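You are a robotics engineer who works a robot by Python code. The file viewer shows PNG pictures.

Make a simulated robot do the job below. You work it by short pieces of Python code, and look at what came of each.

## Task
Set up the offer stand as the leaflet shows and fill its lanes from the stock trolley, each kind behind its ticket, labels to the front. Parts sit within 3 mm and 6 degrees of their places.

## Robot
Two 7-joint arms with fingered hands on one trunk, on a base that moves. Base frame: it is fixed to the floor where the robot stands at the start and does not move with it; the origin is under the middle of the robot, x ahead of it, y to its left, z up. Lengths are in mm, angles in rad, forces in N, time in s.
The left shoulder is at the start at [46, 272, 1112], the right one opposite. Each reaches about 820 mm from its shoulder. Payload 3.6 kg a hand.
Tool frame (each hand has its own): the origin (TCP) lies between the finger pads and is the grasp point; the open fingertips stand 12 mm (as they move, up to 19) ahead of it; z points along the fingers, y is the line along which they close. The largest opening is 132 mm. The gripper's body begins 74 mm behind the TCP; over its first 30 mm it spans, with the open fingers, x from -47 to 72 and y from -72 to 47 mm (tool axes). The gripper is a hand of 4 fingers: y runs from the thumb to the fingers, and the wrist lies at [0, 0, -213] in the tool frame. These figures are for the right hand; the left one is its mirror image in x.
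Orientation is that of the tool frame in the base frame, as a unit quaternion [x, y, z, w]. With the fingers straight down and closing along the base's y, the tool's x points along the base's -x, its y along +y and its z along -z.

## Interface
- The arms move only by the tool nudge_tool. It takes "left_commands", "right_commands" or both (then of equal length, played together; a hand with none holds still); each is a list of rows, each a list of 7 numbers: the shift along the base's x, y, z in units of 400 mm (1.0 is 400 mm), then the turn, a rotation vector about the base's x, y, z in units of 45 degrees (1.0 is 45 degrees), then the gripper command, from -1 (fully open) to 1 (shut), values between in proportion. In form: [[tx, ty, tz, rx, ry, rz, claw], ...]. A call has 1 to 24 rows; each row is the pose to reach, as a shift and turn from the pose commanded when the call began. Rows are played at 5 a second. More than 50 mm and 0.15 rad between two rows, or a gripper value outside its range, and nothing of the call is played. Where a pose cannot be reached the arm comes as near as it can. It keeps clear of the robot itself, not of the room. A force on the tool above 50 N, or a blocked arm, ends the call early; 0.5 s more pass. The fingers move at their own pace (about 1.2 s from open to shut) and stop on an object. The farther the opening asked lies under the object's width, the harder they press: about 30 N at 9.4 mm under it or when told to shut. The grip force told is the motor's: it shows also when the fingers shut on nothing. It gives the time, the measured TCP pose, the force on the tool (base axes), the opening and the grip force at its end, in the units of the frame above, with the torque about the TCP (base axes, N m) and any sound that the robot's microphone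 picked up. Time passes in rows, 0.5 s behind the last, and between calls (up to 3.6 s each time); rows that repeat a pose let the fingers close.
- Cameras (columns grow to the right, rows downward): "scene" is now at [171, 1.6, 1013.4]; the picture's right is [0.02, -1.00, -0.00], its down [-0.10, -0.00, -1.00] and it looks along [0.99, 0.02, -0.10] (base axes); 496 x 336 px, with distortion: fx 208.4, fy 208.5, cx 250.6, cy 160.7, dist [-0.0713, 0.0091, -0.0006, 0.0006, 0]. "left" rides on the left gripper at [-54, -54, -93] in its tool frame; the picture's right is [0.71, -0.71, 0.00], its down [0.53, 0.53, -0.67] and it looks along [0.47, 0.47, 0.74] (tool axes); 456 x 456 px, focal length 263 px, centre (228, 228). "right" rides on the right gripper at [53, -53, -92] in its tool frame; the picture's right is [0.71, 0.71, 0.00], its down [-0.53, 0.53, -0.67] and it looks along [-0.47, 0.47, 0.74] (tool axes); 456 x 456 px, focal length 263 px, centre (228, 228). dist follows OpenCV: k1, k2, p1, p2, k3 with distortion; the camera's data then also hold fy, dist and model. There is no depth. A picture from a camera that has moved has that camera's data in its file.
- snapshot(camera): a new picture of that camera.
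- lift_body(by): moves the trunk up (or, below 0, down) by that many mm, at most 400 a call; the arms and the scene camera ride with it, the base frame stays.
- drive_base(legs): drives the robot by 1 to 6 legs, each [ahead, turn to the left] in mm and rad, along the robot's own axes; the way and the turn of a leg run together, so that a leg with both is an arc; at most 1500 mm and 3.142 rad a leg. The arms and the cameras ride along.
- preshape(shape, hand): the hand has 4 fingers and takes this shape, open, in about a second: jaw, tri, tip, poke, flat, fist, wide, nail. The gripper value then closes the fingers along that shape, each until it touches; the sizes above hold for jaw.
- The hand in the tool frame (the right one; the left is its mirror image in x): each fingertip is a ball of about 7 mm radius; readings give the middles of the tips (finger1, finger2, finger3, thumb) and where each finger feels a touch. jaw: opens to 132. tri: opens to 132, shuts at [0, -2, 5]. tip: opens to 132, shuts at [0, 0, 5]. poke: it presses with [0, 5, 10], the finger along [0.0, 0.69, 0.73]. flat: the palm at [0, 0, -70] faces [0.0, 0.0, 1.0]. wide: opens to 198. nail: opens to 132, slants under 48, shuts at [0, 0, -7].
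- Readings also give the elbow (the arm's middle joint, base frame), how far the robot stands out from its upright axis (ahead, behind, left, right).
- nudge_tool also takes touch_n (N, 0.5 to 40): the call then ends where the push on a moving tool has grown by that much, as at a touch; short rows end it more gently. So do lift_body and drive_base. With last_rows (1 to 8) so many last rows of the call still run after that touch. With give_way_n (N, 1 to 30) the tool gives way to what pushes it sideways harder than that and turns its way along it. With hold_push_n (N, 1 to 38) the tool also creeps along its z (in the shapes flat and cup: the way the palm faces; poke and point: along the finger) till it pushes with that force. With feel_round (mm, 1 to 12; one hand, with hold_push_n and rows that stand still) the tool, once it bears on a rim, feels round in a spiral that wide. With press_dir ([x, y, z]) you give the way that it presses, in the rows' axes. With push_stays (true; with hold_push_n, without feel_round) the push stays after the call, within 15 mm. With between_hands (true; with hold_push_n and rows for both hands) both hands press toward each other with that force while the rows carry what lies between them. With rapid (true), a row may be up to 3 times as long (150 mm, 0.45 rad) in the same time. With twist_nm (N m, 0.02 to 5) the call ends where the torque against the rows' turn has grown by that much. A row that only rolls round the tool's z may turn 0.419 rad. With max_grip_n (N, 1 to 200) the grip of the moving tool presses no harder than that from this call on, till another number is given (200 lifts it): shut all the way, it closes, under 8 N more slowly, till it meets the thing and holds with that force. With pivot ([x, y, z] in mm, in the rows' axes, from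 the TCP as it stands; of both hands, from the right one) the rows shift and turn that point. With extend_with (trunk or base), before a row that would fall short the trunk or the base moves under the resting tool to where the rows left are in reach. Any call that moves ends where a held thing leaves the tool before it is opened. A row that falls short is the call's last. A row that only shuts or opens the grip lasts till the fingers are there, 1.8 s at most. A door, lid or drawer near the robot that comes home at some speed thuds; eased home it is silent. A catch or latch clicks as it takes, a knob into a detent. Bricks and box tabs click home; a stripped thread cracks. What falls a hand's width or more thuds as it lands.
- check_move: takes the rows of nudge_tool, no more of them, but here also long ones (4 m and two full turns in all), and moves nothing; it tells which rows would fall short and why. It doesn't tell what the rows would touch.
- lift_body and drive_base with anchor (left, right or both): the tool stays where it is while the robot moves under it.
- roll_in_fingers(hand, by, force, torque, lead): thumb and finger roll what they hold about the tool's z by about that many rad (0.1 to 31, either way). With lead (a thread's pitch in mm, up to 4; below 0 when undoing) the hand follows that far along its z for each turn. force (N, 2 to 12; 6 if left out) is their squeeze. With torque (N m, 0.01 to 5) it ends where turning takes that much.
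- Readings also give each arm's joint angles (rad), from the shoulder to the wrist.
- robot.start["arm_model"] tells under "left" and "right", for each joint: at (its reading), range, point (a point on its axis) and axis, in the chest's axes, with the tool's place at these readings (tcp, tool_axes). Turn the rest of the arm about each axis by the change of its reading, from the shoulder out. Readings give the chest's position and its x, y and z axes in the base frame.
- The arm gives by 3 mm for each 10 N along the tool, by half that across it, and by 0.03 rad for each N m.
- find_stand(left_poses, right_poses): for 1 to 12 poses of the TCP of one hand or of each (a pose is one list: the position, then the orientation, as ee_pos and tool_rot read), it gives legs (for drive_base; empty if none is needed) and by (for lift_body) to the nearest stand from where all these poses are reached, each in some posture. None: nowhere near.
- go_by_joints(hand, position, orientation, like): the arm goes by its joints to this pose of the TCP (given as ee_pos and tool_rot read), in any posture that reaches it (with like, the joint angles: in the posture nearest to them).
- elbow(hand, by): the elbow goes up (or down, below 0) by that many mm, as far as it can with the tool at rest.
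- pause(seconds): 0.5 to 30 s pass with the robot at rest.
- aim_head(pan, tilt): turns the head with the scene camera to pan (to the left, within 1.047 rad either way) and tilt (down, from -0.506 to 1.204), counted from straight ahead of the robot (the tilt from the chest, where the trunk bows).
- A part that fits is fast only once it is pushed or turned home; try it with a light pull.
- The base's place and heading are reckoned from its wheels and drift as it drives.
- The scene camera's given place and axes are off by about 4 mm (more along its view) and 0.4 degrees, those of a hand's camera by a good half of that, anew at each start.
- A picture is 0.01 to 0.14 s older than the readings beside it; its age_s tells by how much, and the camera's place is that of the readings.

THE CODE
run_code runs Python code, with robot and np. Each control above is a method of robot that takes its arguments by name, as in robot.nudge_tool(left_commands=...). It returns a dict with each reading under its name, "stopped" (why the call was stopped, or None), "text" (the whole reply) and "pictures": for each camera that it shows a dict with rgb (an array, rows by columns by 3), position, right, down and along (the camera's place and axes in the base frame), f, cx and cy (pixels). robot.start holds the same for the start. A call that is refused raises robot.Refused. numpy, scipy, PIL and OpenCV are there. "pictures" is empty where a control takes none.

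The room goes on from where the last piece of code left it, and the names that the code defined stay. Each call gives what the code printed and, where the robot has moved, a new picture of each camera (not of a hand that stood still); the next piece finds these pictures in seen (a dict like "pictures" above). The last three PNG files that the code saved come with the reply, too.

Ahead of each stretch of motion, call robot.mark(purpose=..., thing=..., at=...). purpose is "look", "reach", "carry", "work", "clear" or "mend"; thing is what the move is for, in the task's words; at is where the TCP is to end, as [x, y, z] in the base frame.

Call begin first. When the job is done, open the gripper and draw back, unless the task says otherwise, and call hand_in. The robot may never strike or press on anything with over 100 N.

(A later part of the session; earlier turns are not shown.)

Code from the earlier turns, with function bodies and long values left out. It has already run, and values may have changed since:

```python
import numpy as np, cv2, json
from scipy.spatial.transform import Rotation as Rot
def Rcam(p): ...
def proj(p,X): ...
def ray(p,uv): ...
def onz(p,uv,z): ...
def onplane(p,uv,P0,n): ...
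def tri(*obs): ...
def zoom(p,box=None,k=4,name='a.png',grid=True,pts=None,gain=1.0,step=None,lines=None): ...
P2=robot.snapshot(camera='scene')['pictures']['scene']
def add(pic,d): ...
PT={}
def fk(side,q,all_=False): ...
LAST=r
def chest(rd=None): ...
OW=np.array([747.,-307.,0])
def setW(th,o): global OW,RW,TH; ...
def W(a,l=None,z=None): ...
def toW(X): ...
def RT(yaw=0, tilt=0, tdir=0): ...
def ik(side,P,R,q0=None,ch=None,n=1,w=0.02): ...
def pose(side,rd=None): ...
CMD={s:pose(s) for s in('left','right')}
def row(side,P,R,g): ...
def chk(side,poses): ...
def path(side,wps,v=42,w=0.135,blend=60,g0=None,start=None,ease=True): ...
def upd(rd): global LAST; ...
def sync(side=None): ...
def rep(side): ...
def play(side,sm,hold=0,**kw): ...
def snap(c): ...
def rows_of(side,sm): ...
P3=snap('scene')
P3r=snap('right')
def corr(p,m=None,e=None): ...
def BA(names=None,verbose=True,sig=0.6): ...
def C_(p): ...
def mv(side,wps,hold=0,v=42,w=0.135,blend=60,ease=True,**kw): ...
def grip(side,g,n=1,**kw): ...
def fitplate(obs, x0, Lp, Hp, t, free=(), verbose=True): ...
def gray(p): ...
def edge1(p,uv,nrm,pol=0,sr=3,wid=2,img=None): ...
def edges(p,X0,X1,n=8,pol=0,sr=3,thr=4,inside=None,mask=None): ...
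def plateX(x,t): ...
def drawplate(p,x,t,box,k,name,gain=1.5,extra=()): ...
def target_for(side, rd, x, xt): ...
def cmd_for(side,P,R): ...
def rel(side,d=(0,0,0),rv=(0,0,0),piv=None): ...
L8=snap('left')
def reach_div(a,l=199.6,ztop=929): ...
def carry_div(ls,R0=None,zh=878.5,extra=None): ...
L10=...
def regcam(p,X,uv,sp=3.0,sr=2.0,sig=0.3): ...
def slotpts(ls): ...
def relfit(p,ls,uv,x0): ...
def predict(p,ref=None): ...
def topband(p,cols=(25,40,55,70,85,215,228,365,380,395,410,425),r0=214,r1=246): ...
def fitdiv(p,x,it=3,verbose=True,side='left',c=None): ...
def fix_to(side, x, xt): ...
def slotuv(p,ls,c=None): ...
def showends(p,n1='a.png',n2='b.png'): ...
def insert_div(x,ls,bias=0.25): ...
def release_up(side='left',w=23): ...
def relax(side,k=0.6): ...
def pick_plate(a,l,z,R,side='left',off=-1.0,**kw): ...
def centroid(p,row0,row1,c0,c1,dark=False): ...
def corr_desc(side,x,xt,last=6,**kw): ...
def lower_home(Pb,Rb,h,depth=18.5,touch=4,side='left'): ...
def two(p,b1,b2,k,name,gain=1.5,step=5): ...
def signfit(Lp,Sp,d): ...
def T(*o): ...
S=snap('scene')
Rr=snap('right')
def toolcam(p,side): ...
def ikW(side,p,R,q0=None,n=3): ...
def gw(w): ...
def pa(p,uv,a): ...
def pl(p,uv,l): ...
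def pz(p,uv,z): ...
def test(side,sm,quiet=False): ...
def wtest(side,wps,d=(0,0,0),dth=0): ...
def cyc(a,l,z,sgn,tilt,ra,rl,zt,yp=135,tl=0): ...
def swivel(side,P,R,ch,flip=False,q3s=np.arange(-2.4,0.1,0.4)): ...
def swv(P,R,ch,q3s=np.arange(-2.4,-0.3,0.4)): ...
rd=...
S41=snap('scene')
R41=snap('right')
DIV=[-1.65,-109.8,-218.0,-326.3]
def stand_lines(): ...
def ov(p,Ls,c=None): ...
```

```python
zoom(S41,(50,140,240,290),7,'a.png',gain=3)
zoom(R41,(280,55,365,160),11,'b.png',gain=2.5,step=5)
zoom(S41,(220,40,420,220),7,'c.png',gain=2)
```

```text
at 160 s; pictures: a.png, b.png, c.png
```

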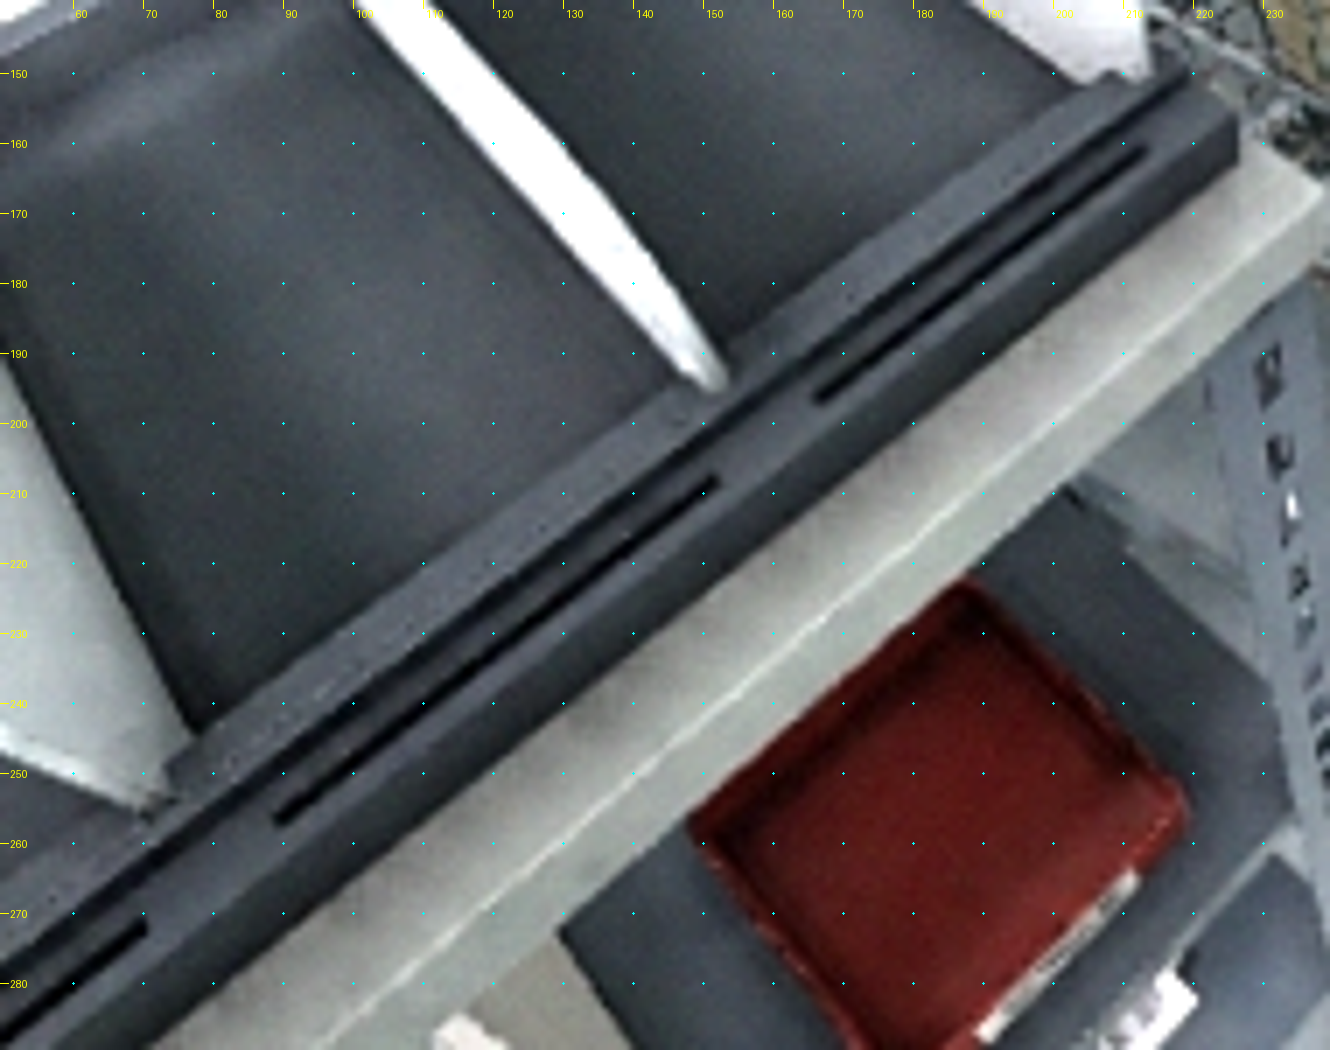

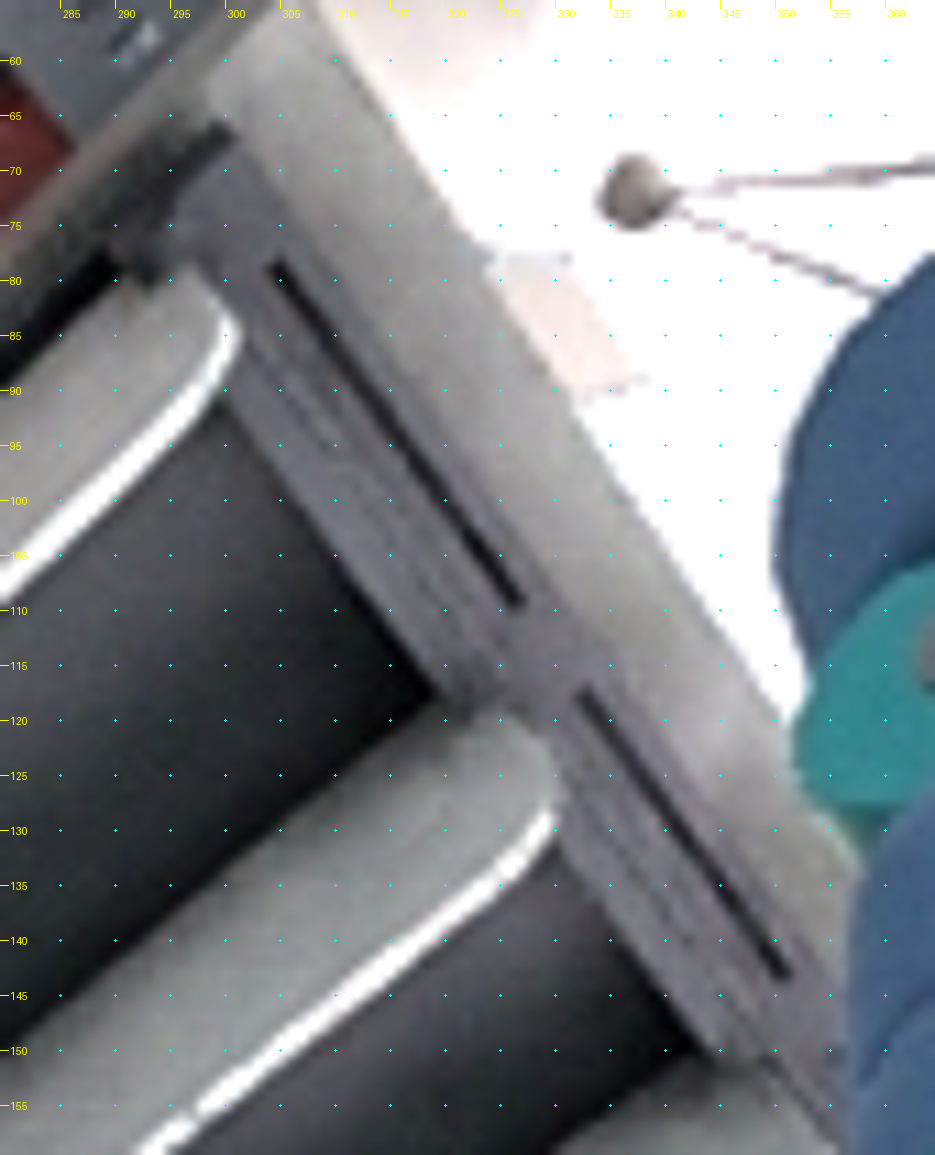

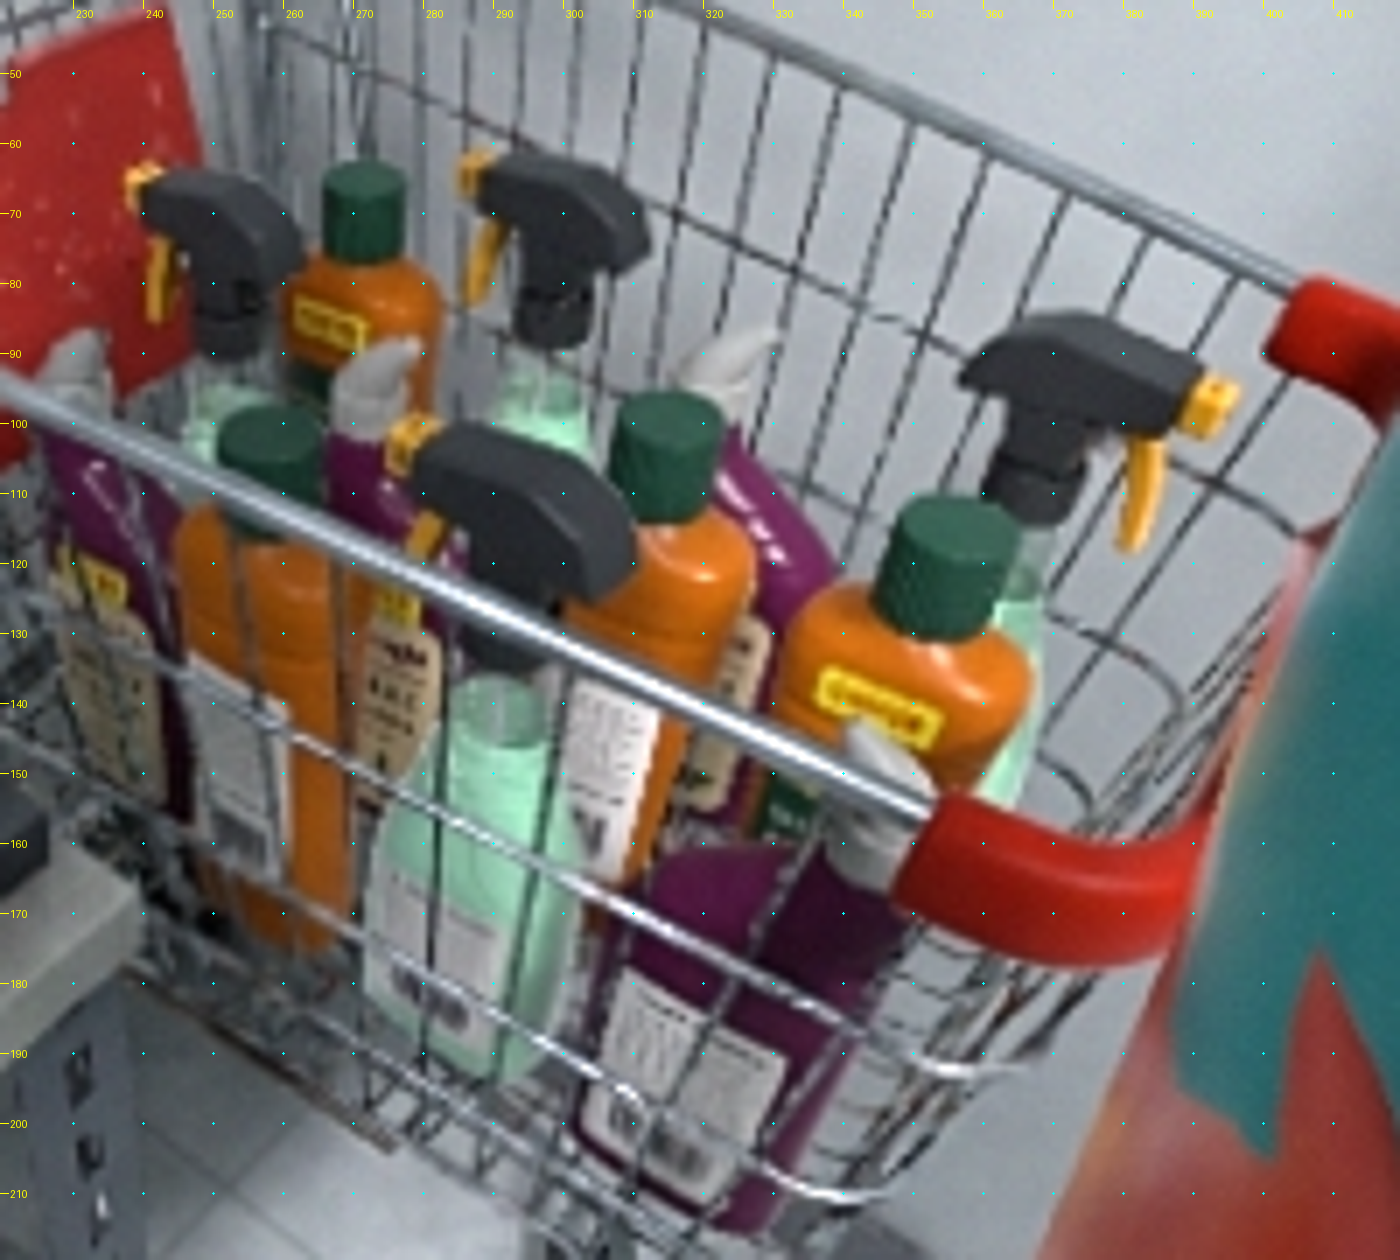

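```python
SL={'T1L':(-15.8,-12.8,867.5),'T1R':(-15.8,-98.4,867.5),'T2L':(-15.8,-120.5,867.5),'T2R':(-15.8,-206.3,867.5),'T3L':(-15.8,-228.5,867.5),'T3R':(-15.8,-314,867.5)}
ob=[(S41,'T1R',(70.5,271.8)),(S41,'T2L',(88.8,257.4)),(S41,'T2R',(152.2,207.8)),(S41,'T3L',(165.8,197.1)),(S41,'T3R',(213.2,160.6)),(R41,'T3R',(304.3,78.2)),(R41,'T3L',(326.9,109.8)),(R41,'T2R',(332.4,117.2)),(R41,'T2L',(351.2,143.6))]
for p,k,uv in ob: print(p['cam'],k,pz(C_(p),uv,867.5)-SL[k])
# back rail bottom line, post feet
print('post R foot',pz(C_(S41),(120,106),871.5),pz(C_(R41),(226,166),871.5),'old',pz(C_(S),(106,159),871.5))
for p in (S41,R41):
    for nm,X0,X1 in [('front inner top lane3',(2.2,-230,871.5),(2.2,-300,871.5)),('front inner top lane2',(2.2,-130,871.5),(2.2,-195,871.5)),('rear outer',(226,-230,871.5),(226,-300,871.5)),('rear outer2',(226,-140,871.5),(226,-190,871.5))]:
        E=edges(p,W(X0),W(X1),n=5,thr=1.5)
        print(p['cam'],nm,[pz(C_(p),e,871.5)[0].round(1) for e in E])
for nm,X0,X1 in [('front inner top lane3',(2.2,-230,871.5),(2.2,-300,871.5)),('front inner top lane2',(2.2,-130,871.5),(2.2,-195,871.5)),('rear outer',(226,-230,871.5),(226,-300,871.5)),('rear outer2',(226,-140,871.5),(226,-190,871.5))]:
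    for p in (S,Rr,P2):
        E=edges(p,W(X0),W(X1),n=5,thr=1.5);print('old',p['cam'],nm,[pz(C_(p),e,871.5)[0].round(1) for e in E])
```

```text
scene T1R [-3.59  2.41 -0.  ]
scene T2L [-3.5   2.91 -0.  ]
scene T2R [-3.09  2.79 -0.  ]
scene T3L [-2.81  3.51 -0.  ]
scene T3R [-2.53  2.54 -0.  ]
right T3R [-3.15  2.7  -0.  ]
right T3L [-2.88  3.13 -0.  ]
right T2R [-3.13  3.34 -0.  ]
right T2L [-2.74  3.33 -0.  ]
post R foot [ 234.78 -282.04  871.5 ] [ 229.51 -287.07  871.5 ] old [ 233.69 -282.37  871.5 ]
scene front inner top lane3 [np.float64(2.6), np.float64(2.9), np.float64(2.6), np.float64(2.8), np.float64(3.2)]
scene front inner top lane2 [np.float64(2.2), np.float64(2.4), np.float64(2.4), np.float64(2.4), np.float64(2.2)]
scene rear outer [np.float64(230.0), np.float64(230.5), np.float64(230.6), np.float64(231.1), np.float64(230.7)]
scene rear outer2 [np.float64(229.3), np.float64(229.7), np.float64(229.4), np.float64(229.5), np.float64(229.9)]
right front inner top lane3 [np.float64(1.4), np.float64(1.3), np.float64(1.1), np.float64(0.7), np.float64(4.0)]
right front inner top lane2 [np.float64(1.6), np.float64(1.4), np.float64(1.0), np.float64(8.1), np.float64(-3.7)]
right rear outer [np.float64(234.0), np.float64(233.9), np.float64(233.8), np.float64(228.4), np.float64(229.1)]
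right rear outer2 [np.float64(234.5), np.float64(234.4), np.float64(234.3), np.float64(229.4), np.float64(231.1)]
old scene front inner top lane3 [np.float64(5.1), np.float64(5.2), np.float64(5.4), np.float64(5.5), np.float64(5.4)]
old right front inner top lane3 [np.float64(5.3), np.float64(5.3), np.float64(4.8), np.float64(4.8), np.float64(-1.4)]
old scene front inner top lane3 [np.float64(4.6), np.float64(4.4), np.float64(4.6), np.float64(4.8), np.float64(4.6)]
old scene front inner top lane2 [np.float64(4.5), np.float64(4.5), np.float64(4.7), np.float64(4.8), np.float64(4.8)]
old right front inner top lane2 [np.float64(5.0), np.float64(5.0), np.float64(5.0), np.float64(7.9), np.float64(-4.6)]
old scene front inner top lane2 [np.float64(3.9), np.float64(3.9), np.float64(3.9), np.float64(3.8), np.float64(4.0)]
old scene rear outer [np.float64(232.0), np.float64(232.4), np.float64(232.8), np.float64(219.2), np.float64(232.7)]
old right rear outer [np.float64(234.7), np.float64(219.0), np.float64(218.8), np.float64(219.1), np.float64(226.3)]
old scene rear outer [np.float64(233.3), np.float64(233.3), np.float64(233.3), np.float64(221.2), np.float64(234.1)]
old scene rear outer2 [np.float64(231.2), np.float64(231.0), np.float64(231.6), np.float64(231.7), np.float64(231.8)]
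old right rear outer2 [np.float64(218.5), np.float64(218.6), np.float64(218.6), np.float64(232.8), np.float64(234.9)]
old scene rear outer2 [np.float64(232.9), np.float64(232.9), np.float64(232.9), np.float64(233.3), np.float64(232.9)]
at 160 s; pictures: none, as the robot has not moved
```

```python
for i in range(1,39):
    p=globals().get('L%d'%i)
    if p is not None: print(i,toW(p['position']).round(0),(p['along']@RW).round(2),p['rd']['robot x, y, heading'] if p.get('rd') else None)
```

```text
1 [ 112.  119. 1213.] [ 0.88 -0.01 -0.47] [478.9, -633.2, 0.335]
2 [  19.  198. 1067.] [ 0.67 -0.   -0.74] [478.9, -633.2, 0.335]
3 [  17.  199. 1020.] [ 0.67 -0.   -0.75] [478.9, -633.2, 0.335]
4 [  17.  199. 1016.] [ 0.67 -0.   -0.74] [478.9, -633.2, 0.335]
5 [ 109.   76. 1049.] [-0.   -0.67 -0.74] [478.9, -633.2, 0.335]
6 [ 117.   79. 1030.] [-0.04 -0.7  -0.71] [478.9, -633.2, 0.335]
7 [ 115.   79. 1026.] [-0.04 -0.7  -0.71] [478.9, -633.2, 0.335]
8 [ 116.   80. 1008.] [-0.04 -0.7  -0.71] [478.9, -633.2, 0.335]
9 [  52.  200. 1042.] [ 0.66 -0.   -0.75] [478.9, -633.2, 0.335]
10 [ 119.  -29. 1033.] [-0.04 -0.7  -0.71] [478.9, -633.2, 0.335]
11 [ 114.  -28. 1024.] [-0.04 -0.71 -0.7 ] [478.9, -633.2, 0.335]
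12 [ 117.  -27. 1018.] [-0.05 -0.71 -0.7 ] [478.9, -633.2, 0.335]
13 [ 116.  -27. 1016.] [-0.03 -0.71 -0.7 ] [478.9, -633.2, 0.335]
14 [ 116.  -27. 1019.] [-0.03 -0.71 -0.7 ] [478.9, -633.2, 0.335]
15 [ 113.  -28. 1005.] [-0.02 -0.71 -0.7 ] [478.9, -633.2, 0.335]
16 [  89.  201. 1038.] [ 0.67  0.   -0.75] [478.9, -633.2, 0.335]
17 [ 117. -137. 1039.] [-0.04 -0.7  -0.71] [478.9, -633.2, 0.335]
18 [ 119. -138. 1029.] [-0.05 -0.7  -0.72] [478.9, -633.2, 0.335]
19 [ 119. -140. 1017.] [-0.04 -0.7  -0.72] [478.9, -633.2, 0.335]
20 [ 116. -139. 1021.] [-0.05 -0.7  -0.72] [478.9, -633.2, 0.335]
21 [ 120. -138. 1008.] [-0.07 -0.7  -0.71] [478.9, -633.2, 0.335]
22 [ 103.  193. 1066.] [ 0.76 -0.   -0.64] [522.1, -615.5, 0.337]
23 [ 121.  202. 1014.] [ 0.67  0.   -0.74] [522.0, -615.6, 0.337]
24 [ 116. -245. 1037.] [-0.04 -0.7  -0.71] [522.0, -615.6, 0.337]
25 [ 118. -243. 1029.] [-0.02 -0.7  -0.71] [522.0, -615.6, 0.337]
26 [ 117. -246. 1023.] [-0.03 -0.7  -0.71] [522.0, -615.6, 0.337]
27 [ 116. -245. 1023.] [-0.03 -0.7  -0.71] [522.0, -615.6, 0.337]
28 [ 116. -245. 1018.] [-0.02 -0.7  -0.71] [522.0, -615.6, 0.337]
29 [ 116. -246. 1006.] [-0.02 -0.7  -0.71] [522.0, -615.6, 0.337]
30 [ 143.  200. 1049.] [ 0.76  0.01 -0.64] [522.0, -615.6, 0.337]
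31 [ 140.  203. 1022.] [ 0.79 -0.01 -0.61] [522.0, -615.6, 0.337]
32 [126. 201. 999.] [ 0.9  -0.   -0.43] [522.0, -615.6, 0.337]
33 [124. 201. 993.] [ 0.9  -0.   -0.44] [522.0, -615.6, 0.337]
34 [ 157.  201. 1037.] [ 0.67  0.   -0.74] [522.0, -615.6, 0.337]
35 [ 161. -163. 1353.] [ 0.67 -0.01 -0.75] [522.0, -615.6, 0.337]
36 [ 158. -159. 1332.] [ 0.7  -0.02 -0.71] [522.0, -615.6, 0.337]
37 [ 158. -159. 1323.] [ 0.7  -0.03 -0.71] [522.0, -615.6, 0.337]
38 [ 159. -159. 1314.] [ 0.7  -0.03 -0.71] [522.0, -615.6, 0.337]
at 160 s; pictures: none, as the robot has not moved
```

```python
def railL(l0,l1): return [[(a,l0,z),(a,l1,z)] for a,z in [(2.2,871.5),(2.2,853.5),(217.8,871.5),(217.8,853.5),(-15.8,867.5)]]
zoom(L8,None,3,'a.png',gain=1.8,lines=ov(L8,railL(5,-333)))
zoom(L10,None,3,'b.png',gain=1.8,lines=ov(L10,railL(-40,-333)))
zoom(P3,(90,150,360,330),5,'c.png',gain=2.2,lines=ov(P3,railL(5,-333)))
```

```text
at 160 s; pictures: a.png, b.png, c.png
```

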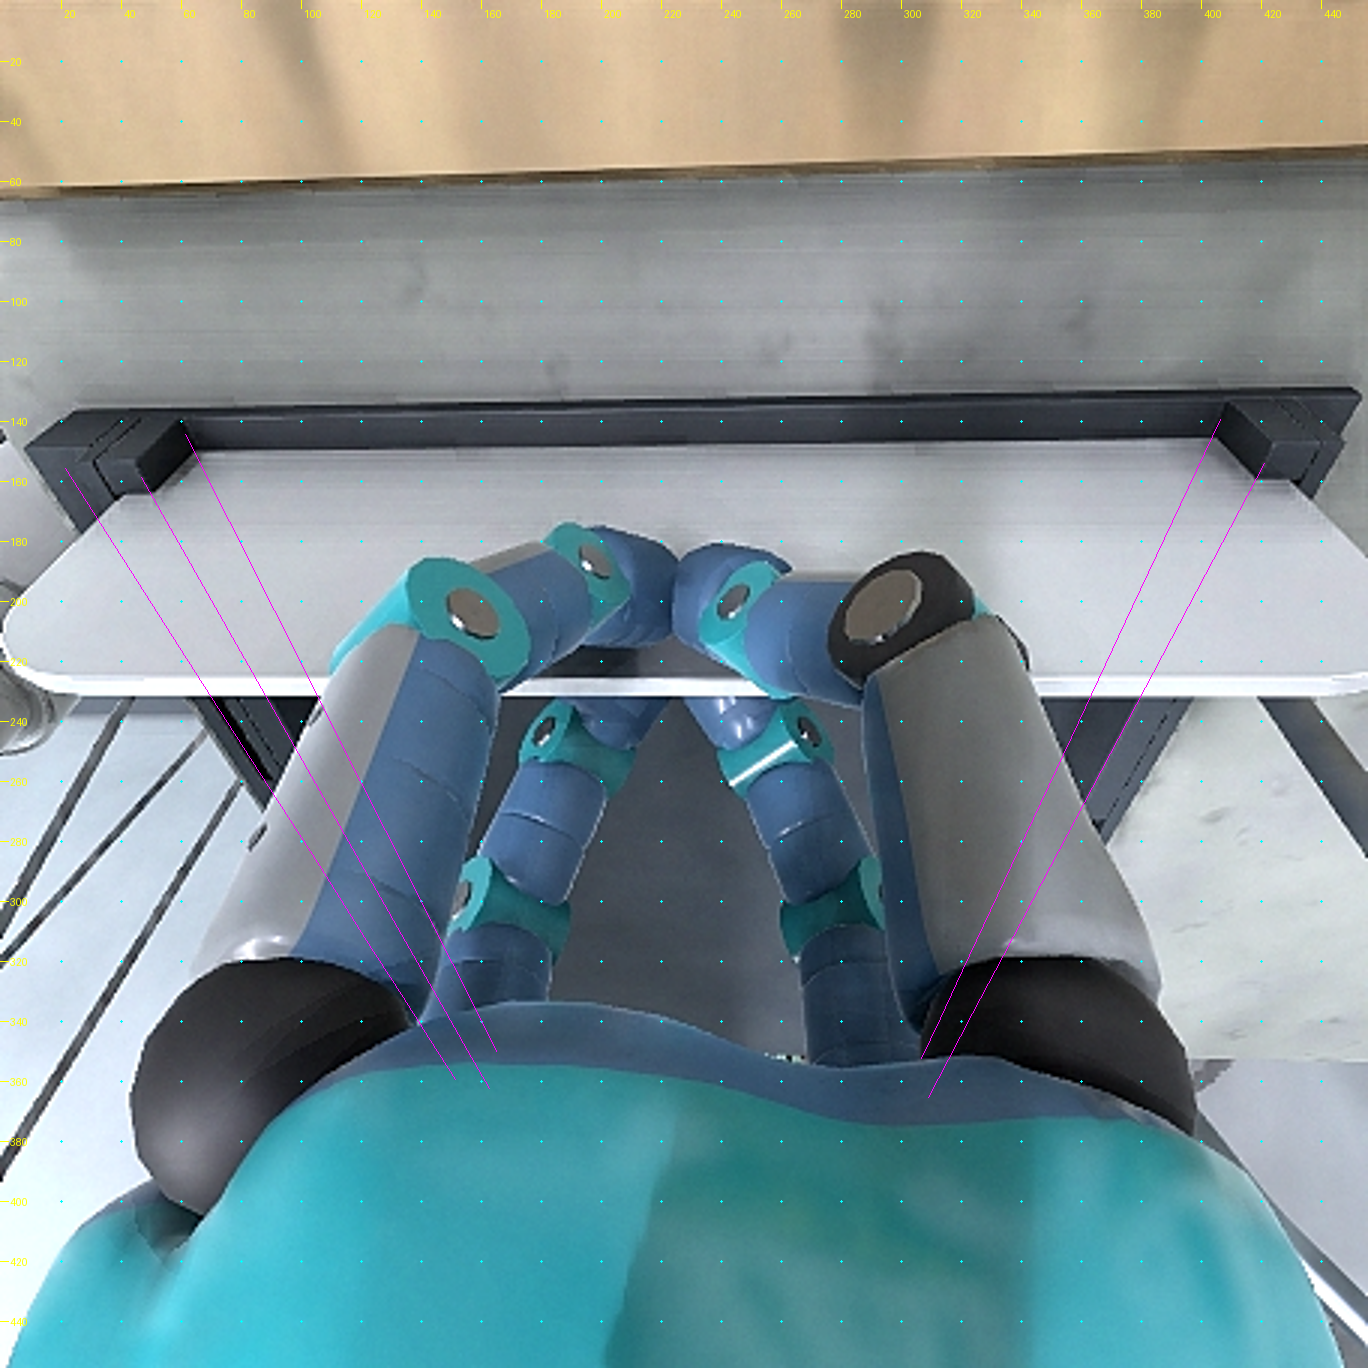

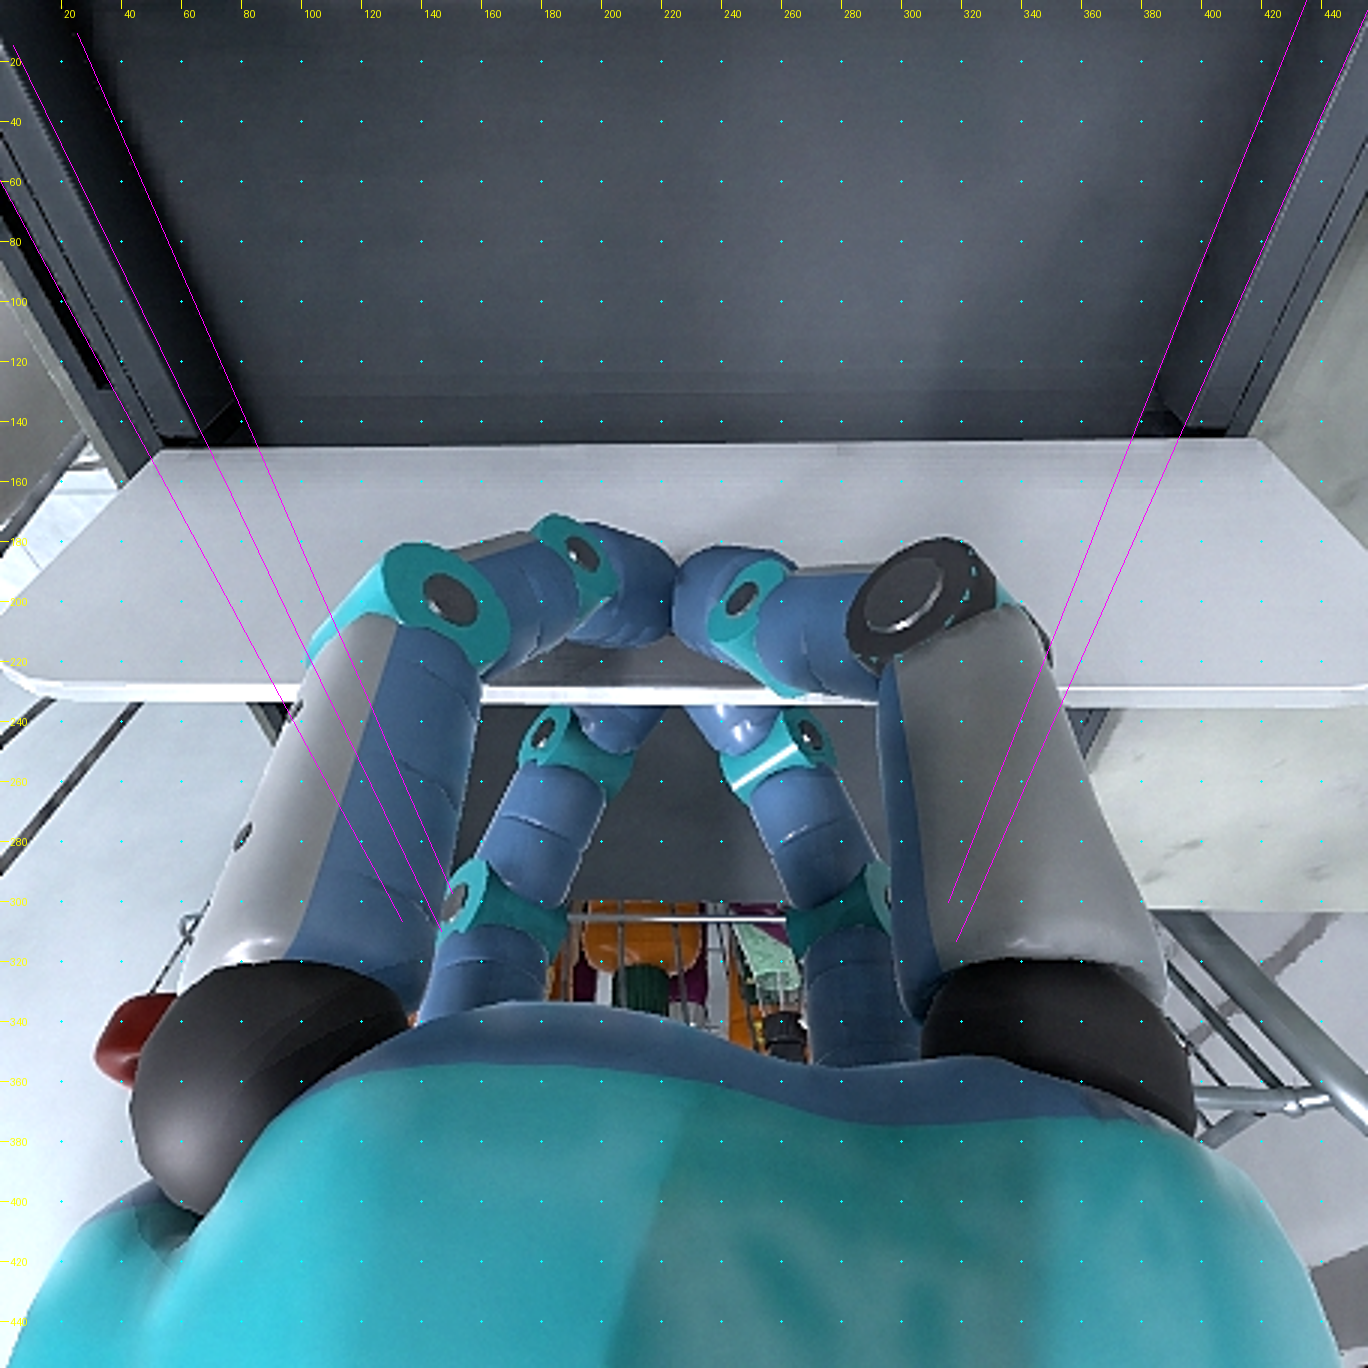

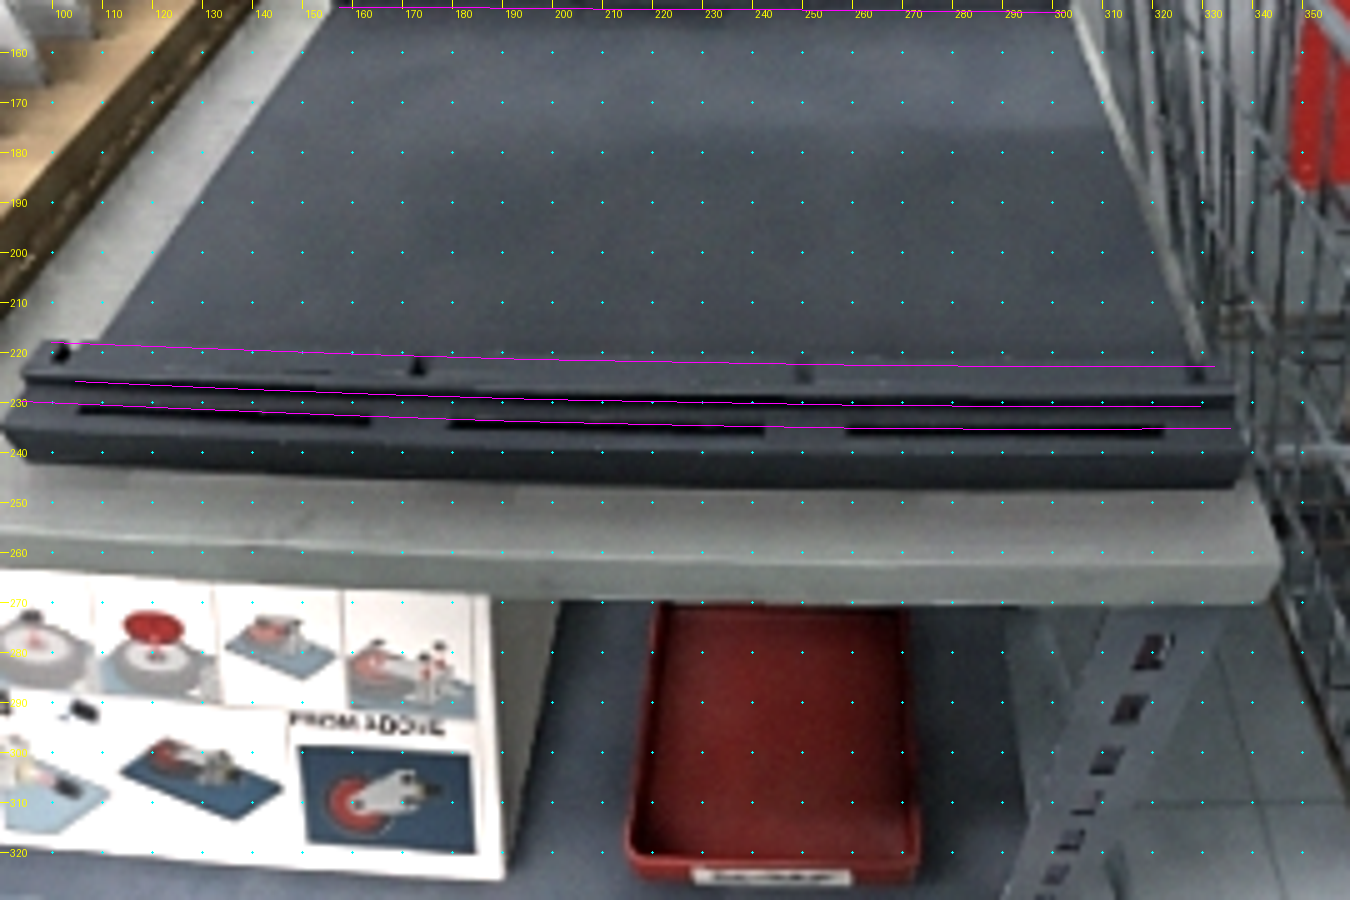

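```python
OW_old=OW.copy()
OW=OW_old+RW@np.array([-1.3,3.0,0])
def carry(p,d):
    q=dict(C_(p));q['position']=q['position']+RW@np.array(d,float);return q
Sn=carry(S,(-1.3-1.75,3,0));Rn=carry(Rr,(-1.3-1.75,3,0));P2n=carry(P2,(-1.3,3,0));P3rn=carry(P3r,(-1.3,3,0));P3n=carry(P3,(-1.3,3,0))
for k in SL: SL[k]=(-17.5,)+tuple(SL[k][1:])
S41c=C_(S41);R41c=C_(R41)
def T(*obs):
    X,r=tri(*[(p,np.array(u,float)) for p,u in obs]);return toW(X),r
print('O1',*T((S41c,(271.4,65.4)),(Sn,(259.8,101.8)),(P2n,(440.5,207.3)),(P3rn,(114,29))))
print('O2',*T((S41c,(258,101.5)),(Sn,(241.7,147.7)),(P2n,(395,241.5)),(P3rn,(219,68)),(Rn,(234,44))))
print('O3',*T((S41c,(315.5,98.5)),(Sn,(298,145.5)),(P2n,(471,285.5))))
print('O4',*T((S41c,(356.5,115)),(Sn,(336,166.5))))
print('G1noz',*T((S41c,(240,64.5)),(Sn,(227.5,103.3)),(P2n,(401.5,190)),(P3rn,(139.5,88))))
print('G2noz',*T((S41c,(287.5,62.5)),(Sn,(275,101.3)),(P2n,(462.5,217.7))))
print('G3noz',*T((S41c,(279,101)),(Sn,(260,151.8)),(P2n,(416,259)),(P3rn,(241,45))))
print('G4noz',*T((S41c,(393.5,95)),(Sn,(374.5,146))))
print('P1tip',*T((S41c,(233,87.5)),(Sn,(220.5,127.5)),(P2n,(382.5,209.5))))
print('P2tip',*T((S41c,(278.7,88.7)),(Sn,(264.5,130.7)),(P2n,(432.5,241))))
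print('P3tip',*T((S41c,(330,87)),(Sn,(314,130))))
print('P4tip',*T((S41c,(341.7,143.3)),(Sn,(318,199))))
zoom(R41,(90,0,240,90),8,'a.png',gain=2.2)
```

```text
O1 [ 169.03 -706.85  828.85] [[-0.5, -0.2], [-0.2, 0.0], [0.6, 0.6], [-0.1, -0.3]]
O2 [  71.07 -525.84  831.59] [[-0.7, -0.3], [-0.4, 0.0], [0.3, 0.3], [0.2, -0.5], [-0.1, -0.6]]
O3 [ -29.75 -616.18  839.23] [[-0.6, -0.1], [0.1, 0.3], [0.9, 0.3]]
O4 [-129.41 -617.63  840.9 ] [[-0.6, -0.2], [0.6, 0.3]]
G1noz [ 213.34 -615.88  848.85] [[-0.6, -0.2], [-0.1, -0.1], [0.7, 0.7], [-0.1, 0.1]]
G2noz [ 116.87 -713.01  850.23] [[-0.3, -0.0], [-0.1, 0.1], [0.7, 0.2]]
G3noz [  13.25 -526.33  857.7 ] [[-0.7, -0.4], [0.0, 0.1], [0.9, 1.1], [-0.2, 0.4]]
G4noz [-170.99 -704.05  868.81] [[-0.6, -0.1], [0.5, 0.2]]
P1tip [ 180.42 -555.54  814.43] [[0.5, -0.1], [0.2, 0.0], [-0.7, -0.4]]
P2tip [  77.06 -621.27  821.36] [[-0.0, -0.1], [0.1, -0.1], [-0.3, 0.1]]
P3tip [ -27.54 -698.07  834.61] [[-0.6, -0.2], [0.6, 0.3]]
P4tip [-140.27 -528.59  827.85] [[-0.7, -0.3], [0.6, 0.3]]
at 160 s; pictures: a.png
```

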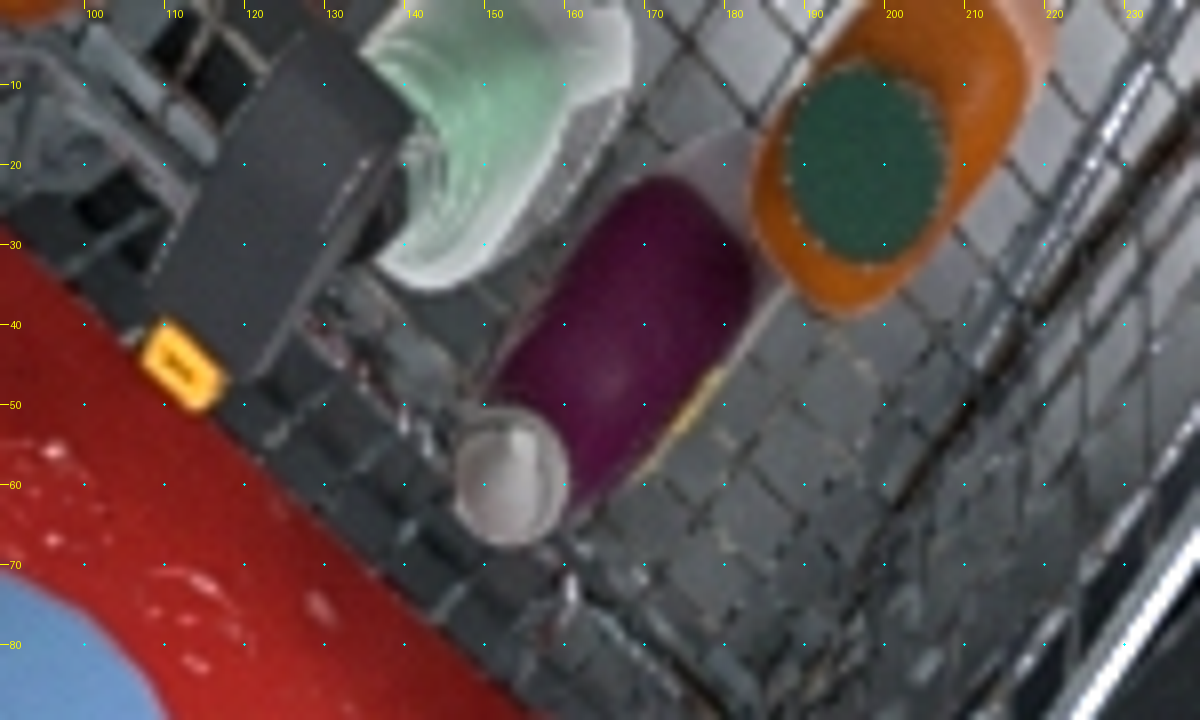

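```python
LEAN=Rot.from_rotvec(RW@np.array([0,np.radians(2.3),0])).as_matrix()
print((LEAN@np.array([0,0,1.]))@RW)
Rk=LEAN@RT(315,10,-90)
Ppre=W(165,-690,960)
ch=chest()
o=swv(Ppre,Rk,ch)
for q,m in o: print(q,m,toW(ch[0]+ch[1]@fk('right',q,True)[2][3]))
qa=np.array(LAST['right_joint angles']);qb=o[2][0]
for t in np.linspace(0,1,11):
    P,R,pts=fk('right',qa+(qb-qa)*t,True);P=ch[0]+ch[1]@P
    P0=pose('right')[0];d=(Ppre-P0)/np.linalg.norm(Ppre-P0);off=np.linalg.norm(np.cross(P-P0,d))
    print(round(t,1),toW(P).round(0),((ch[1]@R)[:,2]@RW).round(2),round(off))
```

```text
[0.04 0.   1.  ]
[ 1.7   1.15 -2.4   1.2   2.14 -0.95  0.86] 0.16563000000000017 [ -64.94 -620.06 1330.57]
[ 1.5   1.25 -2.    1.21  1.86 -1.11  0.95] 0.5656300000000001 [ -84.36 -646.3  1301.22]
[ 1.28  1.28 -1.6   1.21  1.65 -1.26  0.98] 0.7434340269578725 [ -98.58 -661.89 1268.41]
[ 1.05  1.25 -1.2   1.21  1.45 -1.42  0.97] 0.5890869938627743 [-108.89 -669.19 1231.84]
[ 0.86  1.17 -0.8   1.2   1.23 -1.59  0.93] 0.4218645866500197 [-115.11 -667.13 1189.45]
[ 0.71  1.01 -0.4   1.19  0.93 -1.77  0.83] 0.2387686108139142 [-114.68 -650.52 1140.65]
0.0 [  56. -458. 1363.] [-0.  0. -1.] 3
0.1 [  81. -387. 1350.] [-0.03  0.41 -0.91] 74
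0.2 [ 115. -333. 1368.] [-0.    0.75 -0.66] 128
0.3 [ 170. -312. 1399.] [ 0.14  0.93 -0.34] 171
0.4 [ 245. -334. 1420.] [ 0.4   0.91 -0.05] 220
0.5 [ 322. -397. 1406.] [0.7  0.71 0.08] 273
0.6 [ 380. -485. 1346.] [0.92 0.39 0.  ] 306
0.7 [ 394. -577. 1248.] [ 0.97  0.06 -0.25] 295
0.8 [ 357. -649. 1132.] [ 0.79 -0.18 -0.59] 230
0.9 [ 274. -688. 1028.] [ 0.42 -0.26 -0.87] 123
1.0 [ 165. -690.  960.] [-0.04 -0.17 -0.98] 0
at 160 s; pictures: none, as the robot has not moved
```

```python
Pj=W(185,-640,1040)
o=swv(Pj,Rk,chest(),q3s=[-1.7]);qb=o[0][0];print(qb)
robot.mark(purpose="reach",thing="orange bottle",at=W(169,-707,813).tolist())
try:
    rd=robot.go_by_joints(hand='right',position=Pj.tolist(),orientation=Rot.from_matrix(Rk).as_quat().tolist(),like=qb.tolist());upd(rd)
    CMD['right']=(Pj,Rk);rep('right')
except robot.Refused as e: print('refused',e)
```

```text
[ 1.52  1.26 -1.7   1.27  1.73 -1.4   1.06]
right t 165.7 W [ 186.49 -639.46 1039.6 ] err [ 1.49  0.54 -0.4 ] rot [-0.002, 0.001, 0.001] F [-0.03  0.54 -0.8 ] T [-0.0, 0.02, -0.01] w 132.0 gf 0.0 stop None
   q [1.501, 1.272, -1.651, 1.285, 1.7, -1.422, 1.072] elbow [ -85.67 -646.93 1309.9 ]
at 166 s; pictures: scene, right
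```

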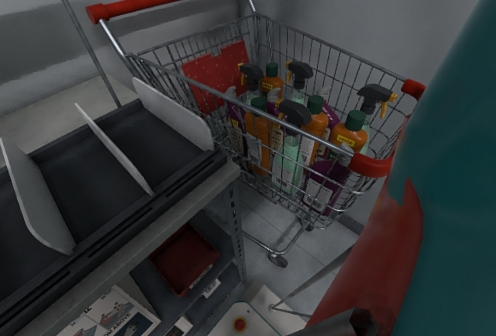

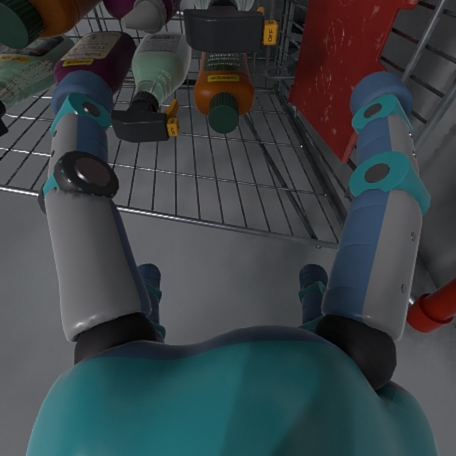

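```python
R42=snap('right');R42c=C_(R42)
zoom(R42,(90,0,300,160),6,'a.png',gain=2.2)
print('O1',*T((S41c,(271.4,65.4)),(Sn,(259.8,101.8)),(P2n,(440.5,207.3)),(P3rn,(114,29)),(R42c,(223.5,117))))
```

```text
O1 [ 170.27 -708.06  827.76] [[-0.6, -0.1], [-0.3, 0.0], [0.5, 0.5], [-0.8, -0.4], [-1.1, -0.4]]
at 166 s; pictures: a.png
```

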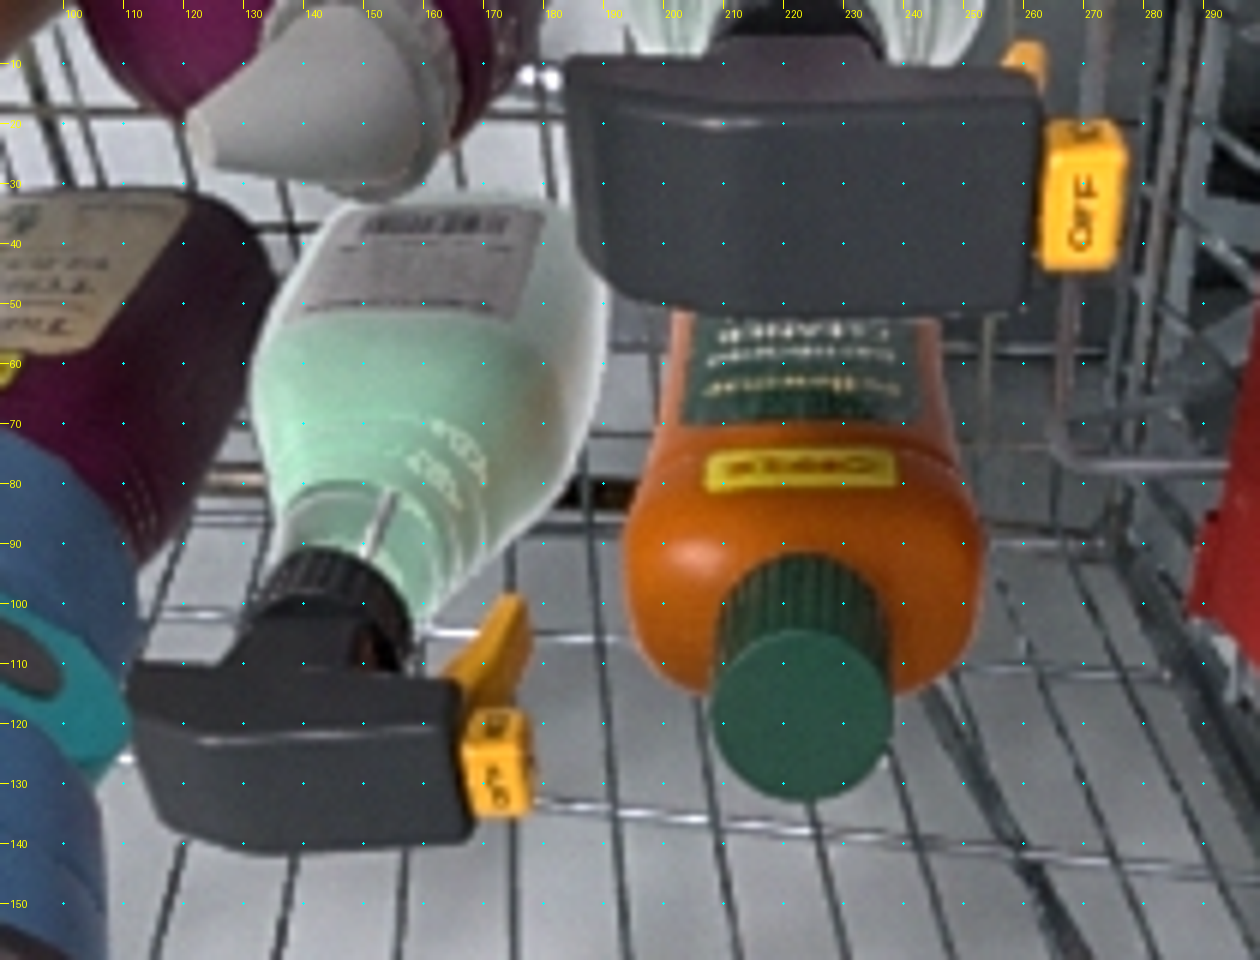

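```python
c=R42c
print('cap L,R,near,far',[pz(c,u,828) for u in [(207.8,118),(238.3,118),(223,104.5),(223,132.8)]])
lnear=pz(c,(223,104.5),828)[1]
print('cap bottom',pl(c,(223,91.6),lnear))
print('shoulder widest',pl(c,(193.3,92),-708),pl(c,(253.6,92),-708))
print('sticker',[pl(c,u,-685) for u in [(207.2,75),(238.7,74.3),(238.9,80.4),(207,81.2)]])
print('label top',[pl(c,u,-685) for u in [(203.3,70),(243,69.6)]])
print('G1 head top',[pz(c,u,853) for u in [(203,20),(261,15.5),(261.5,50.5),(203,51),(228,52),(228,17.5)]])
print('G1 side',[pl(c,u,-603) for u in [(184,9.5),(261,11),(209,9.5),(236,10)]])
print('G1 noz',[pz(c,u,849) for u in [(263,24),(277,24),(277,44),(263,44)]])
print('G2 side',[pl(c,u,-699) for u in [(111,110),(125,110.5),(122,123),(143,122.5),(165,121),(165.5,113),(157,111.5),(174,98.5),(133,104),(155,104),(144,91)]])
```

```text
cap L,R,near,far [array([ 152.89, -710.13,  828.  ]), array([ 189.1 , -709.26,  828.  ]), array([ 171.2 , -693.44,  828.  ]), array([ 170.71, -729.2 ,  828.  ])]
cap bottom [ 169.59 -693.44  796.92]
shoulder widest [ 128.54 -708.    768.13] [ 208.31 -708.    764.72]
sticker [array([ 148.77, -685.  ,  772.31]), array([ 187.87, -685.  ,  768.6 ]), array([ 188.37, -685.  ,  785.71]), array([ 150.06, -685.  ,  789.52])]
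label top [array([ 142.48, -685.  ,  757.79]), array([ 193.16, -685.  ,  754.38])]
G1 head top [array([ 157.06, -609.91,  853.  ]), array([ 204.67, -606.43,  853.  ]), array([ 207.59, -631.23,  853.  ]), array([ 155.39, -632.37,  853.  ]), array([ 177.82, -632.83,  853.  ]), array([ 177.79, -608.03,  853.  ])]
G1 side [array([ 142.29, -603.  ,  853.96]), array([ 204.24, -603.  ,  855.42]), array([ 162.43, -603.  ,  853.04]), array([ 184.24, -603.  ,  853.49])]
G1 noz [array([ 207.16, -613.06,  849.  ]), array([ 218.9 , -612.93,  849.  ]), array([ 221.03, -627.33,  849.  ]), array([ 208.69, -627.5 ,  849.  ])]
G2 side [array([  42.74, -699.  ,  835.13]), array([  59.1 , -699.  ,  835.55]), array([  63.22, -699.  ,  861.71]), array([  85.72, -699.  ,  859.76]), array([ 109.03, -699.  ,  855.75]), array([ 106.45, -699.  ,  839.05]), array([  96.16, -699.  ,  836.2 ]), array([ 110.48, -699.  ,  805.12]), array([  64.35, -699.  ,  820.42]), array([  90.28, -699.  ,  819.32]), array([  69.61, -699.  ,  787.49])]
at 166 s; pictures: none, as the robot has not moved
```

```python
uL=LEAN@np.array([0,0,1.])
top=W(170.5,-709,828);Pg=top-12*uL
sm=path('right',[(Pg-55*Rk[:,2],Rk,gw(62))])
test('right',sm);play('right',sm,hold=1)
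R43=snap('right');R43c=C_(R43);S43=snap('scene')
zoom(R43,(130,0,330,240),5,'a.png',gain=2);zoom(S43,(220,0,340,130),8,'b.png',gain=2)
print(LAST['right_fingertips'])
```

```text
6 rows: every row is in reach
right t 167.6 W [ 171.58 -701.63  870.4 ] err [-0.61 -2.18  0.27] rot [-0.002, 0.001, 0.001] F [0.03 0.09 0.8 ] T [0.02, -0.02, 0.01] w 53.1 gf 0.1 stop None
   q [1.15, 1.115, -1.658, 0.983, 1.686, -1.098, 0.897] elbow [ -74.46 -639.48 1218.4 ]
   ! right joints allow a turn about the tool's z of: [2.094, -3.84]
[[24.3, 0.3, 2.4], [-0.1, 25.4, 1.9], [-25.0, -0.7, 2.3], [0.4, -32.8, 4.0]]
at 168 s; pictures: scene, right, a.png, b.png
```

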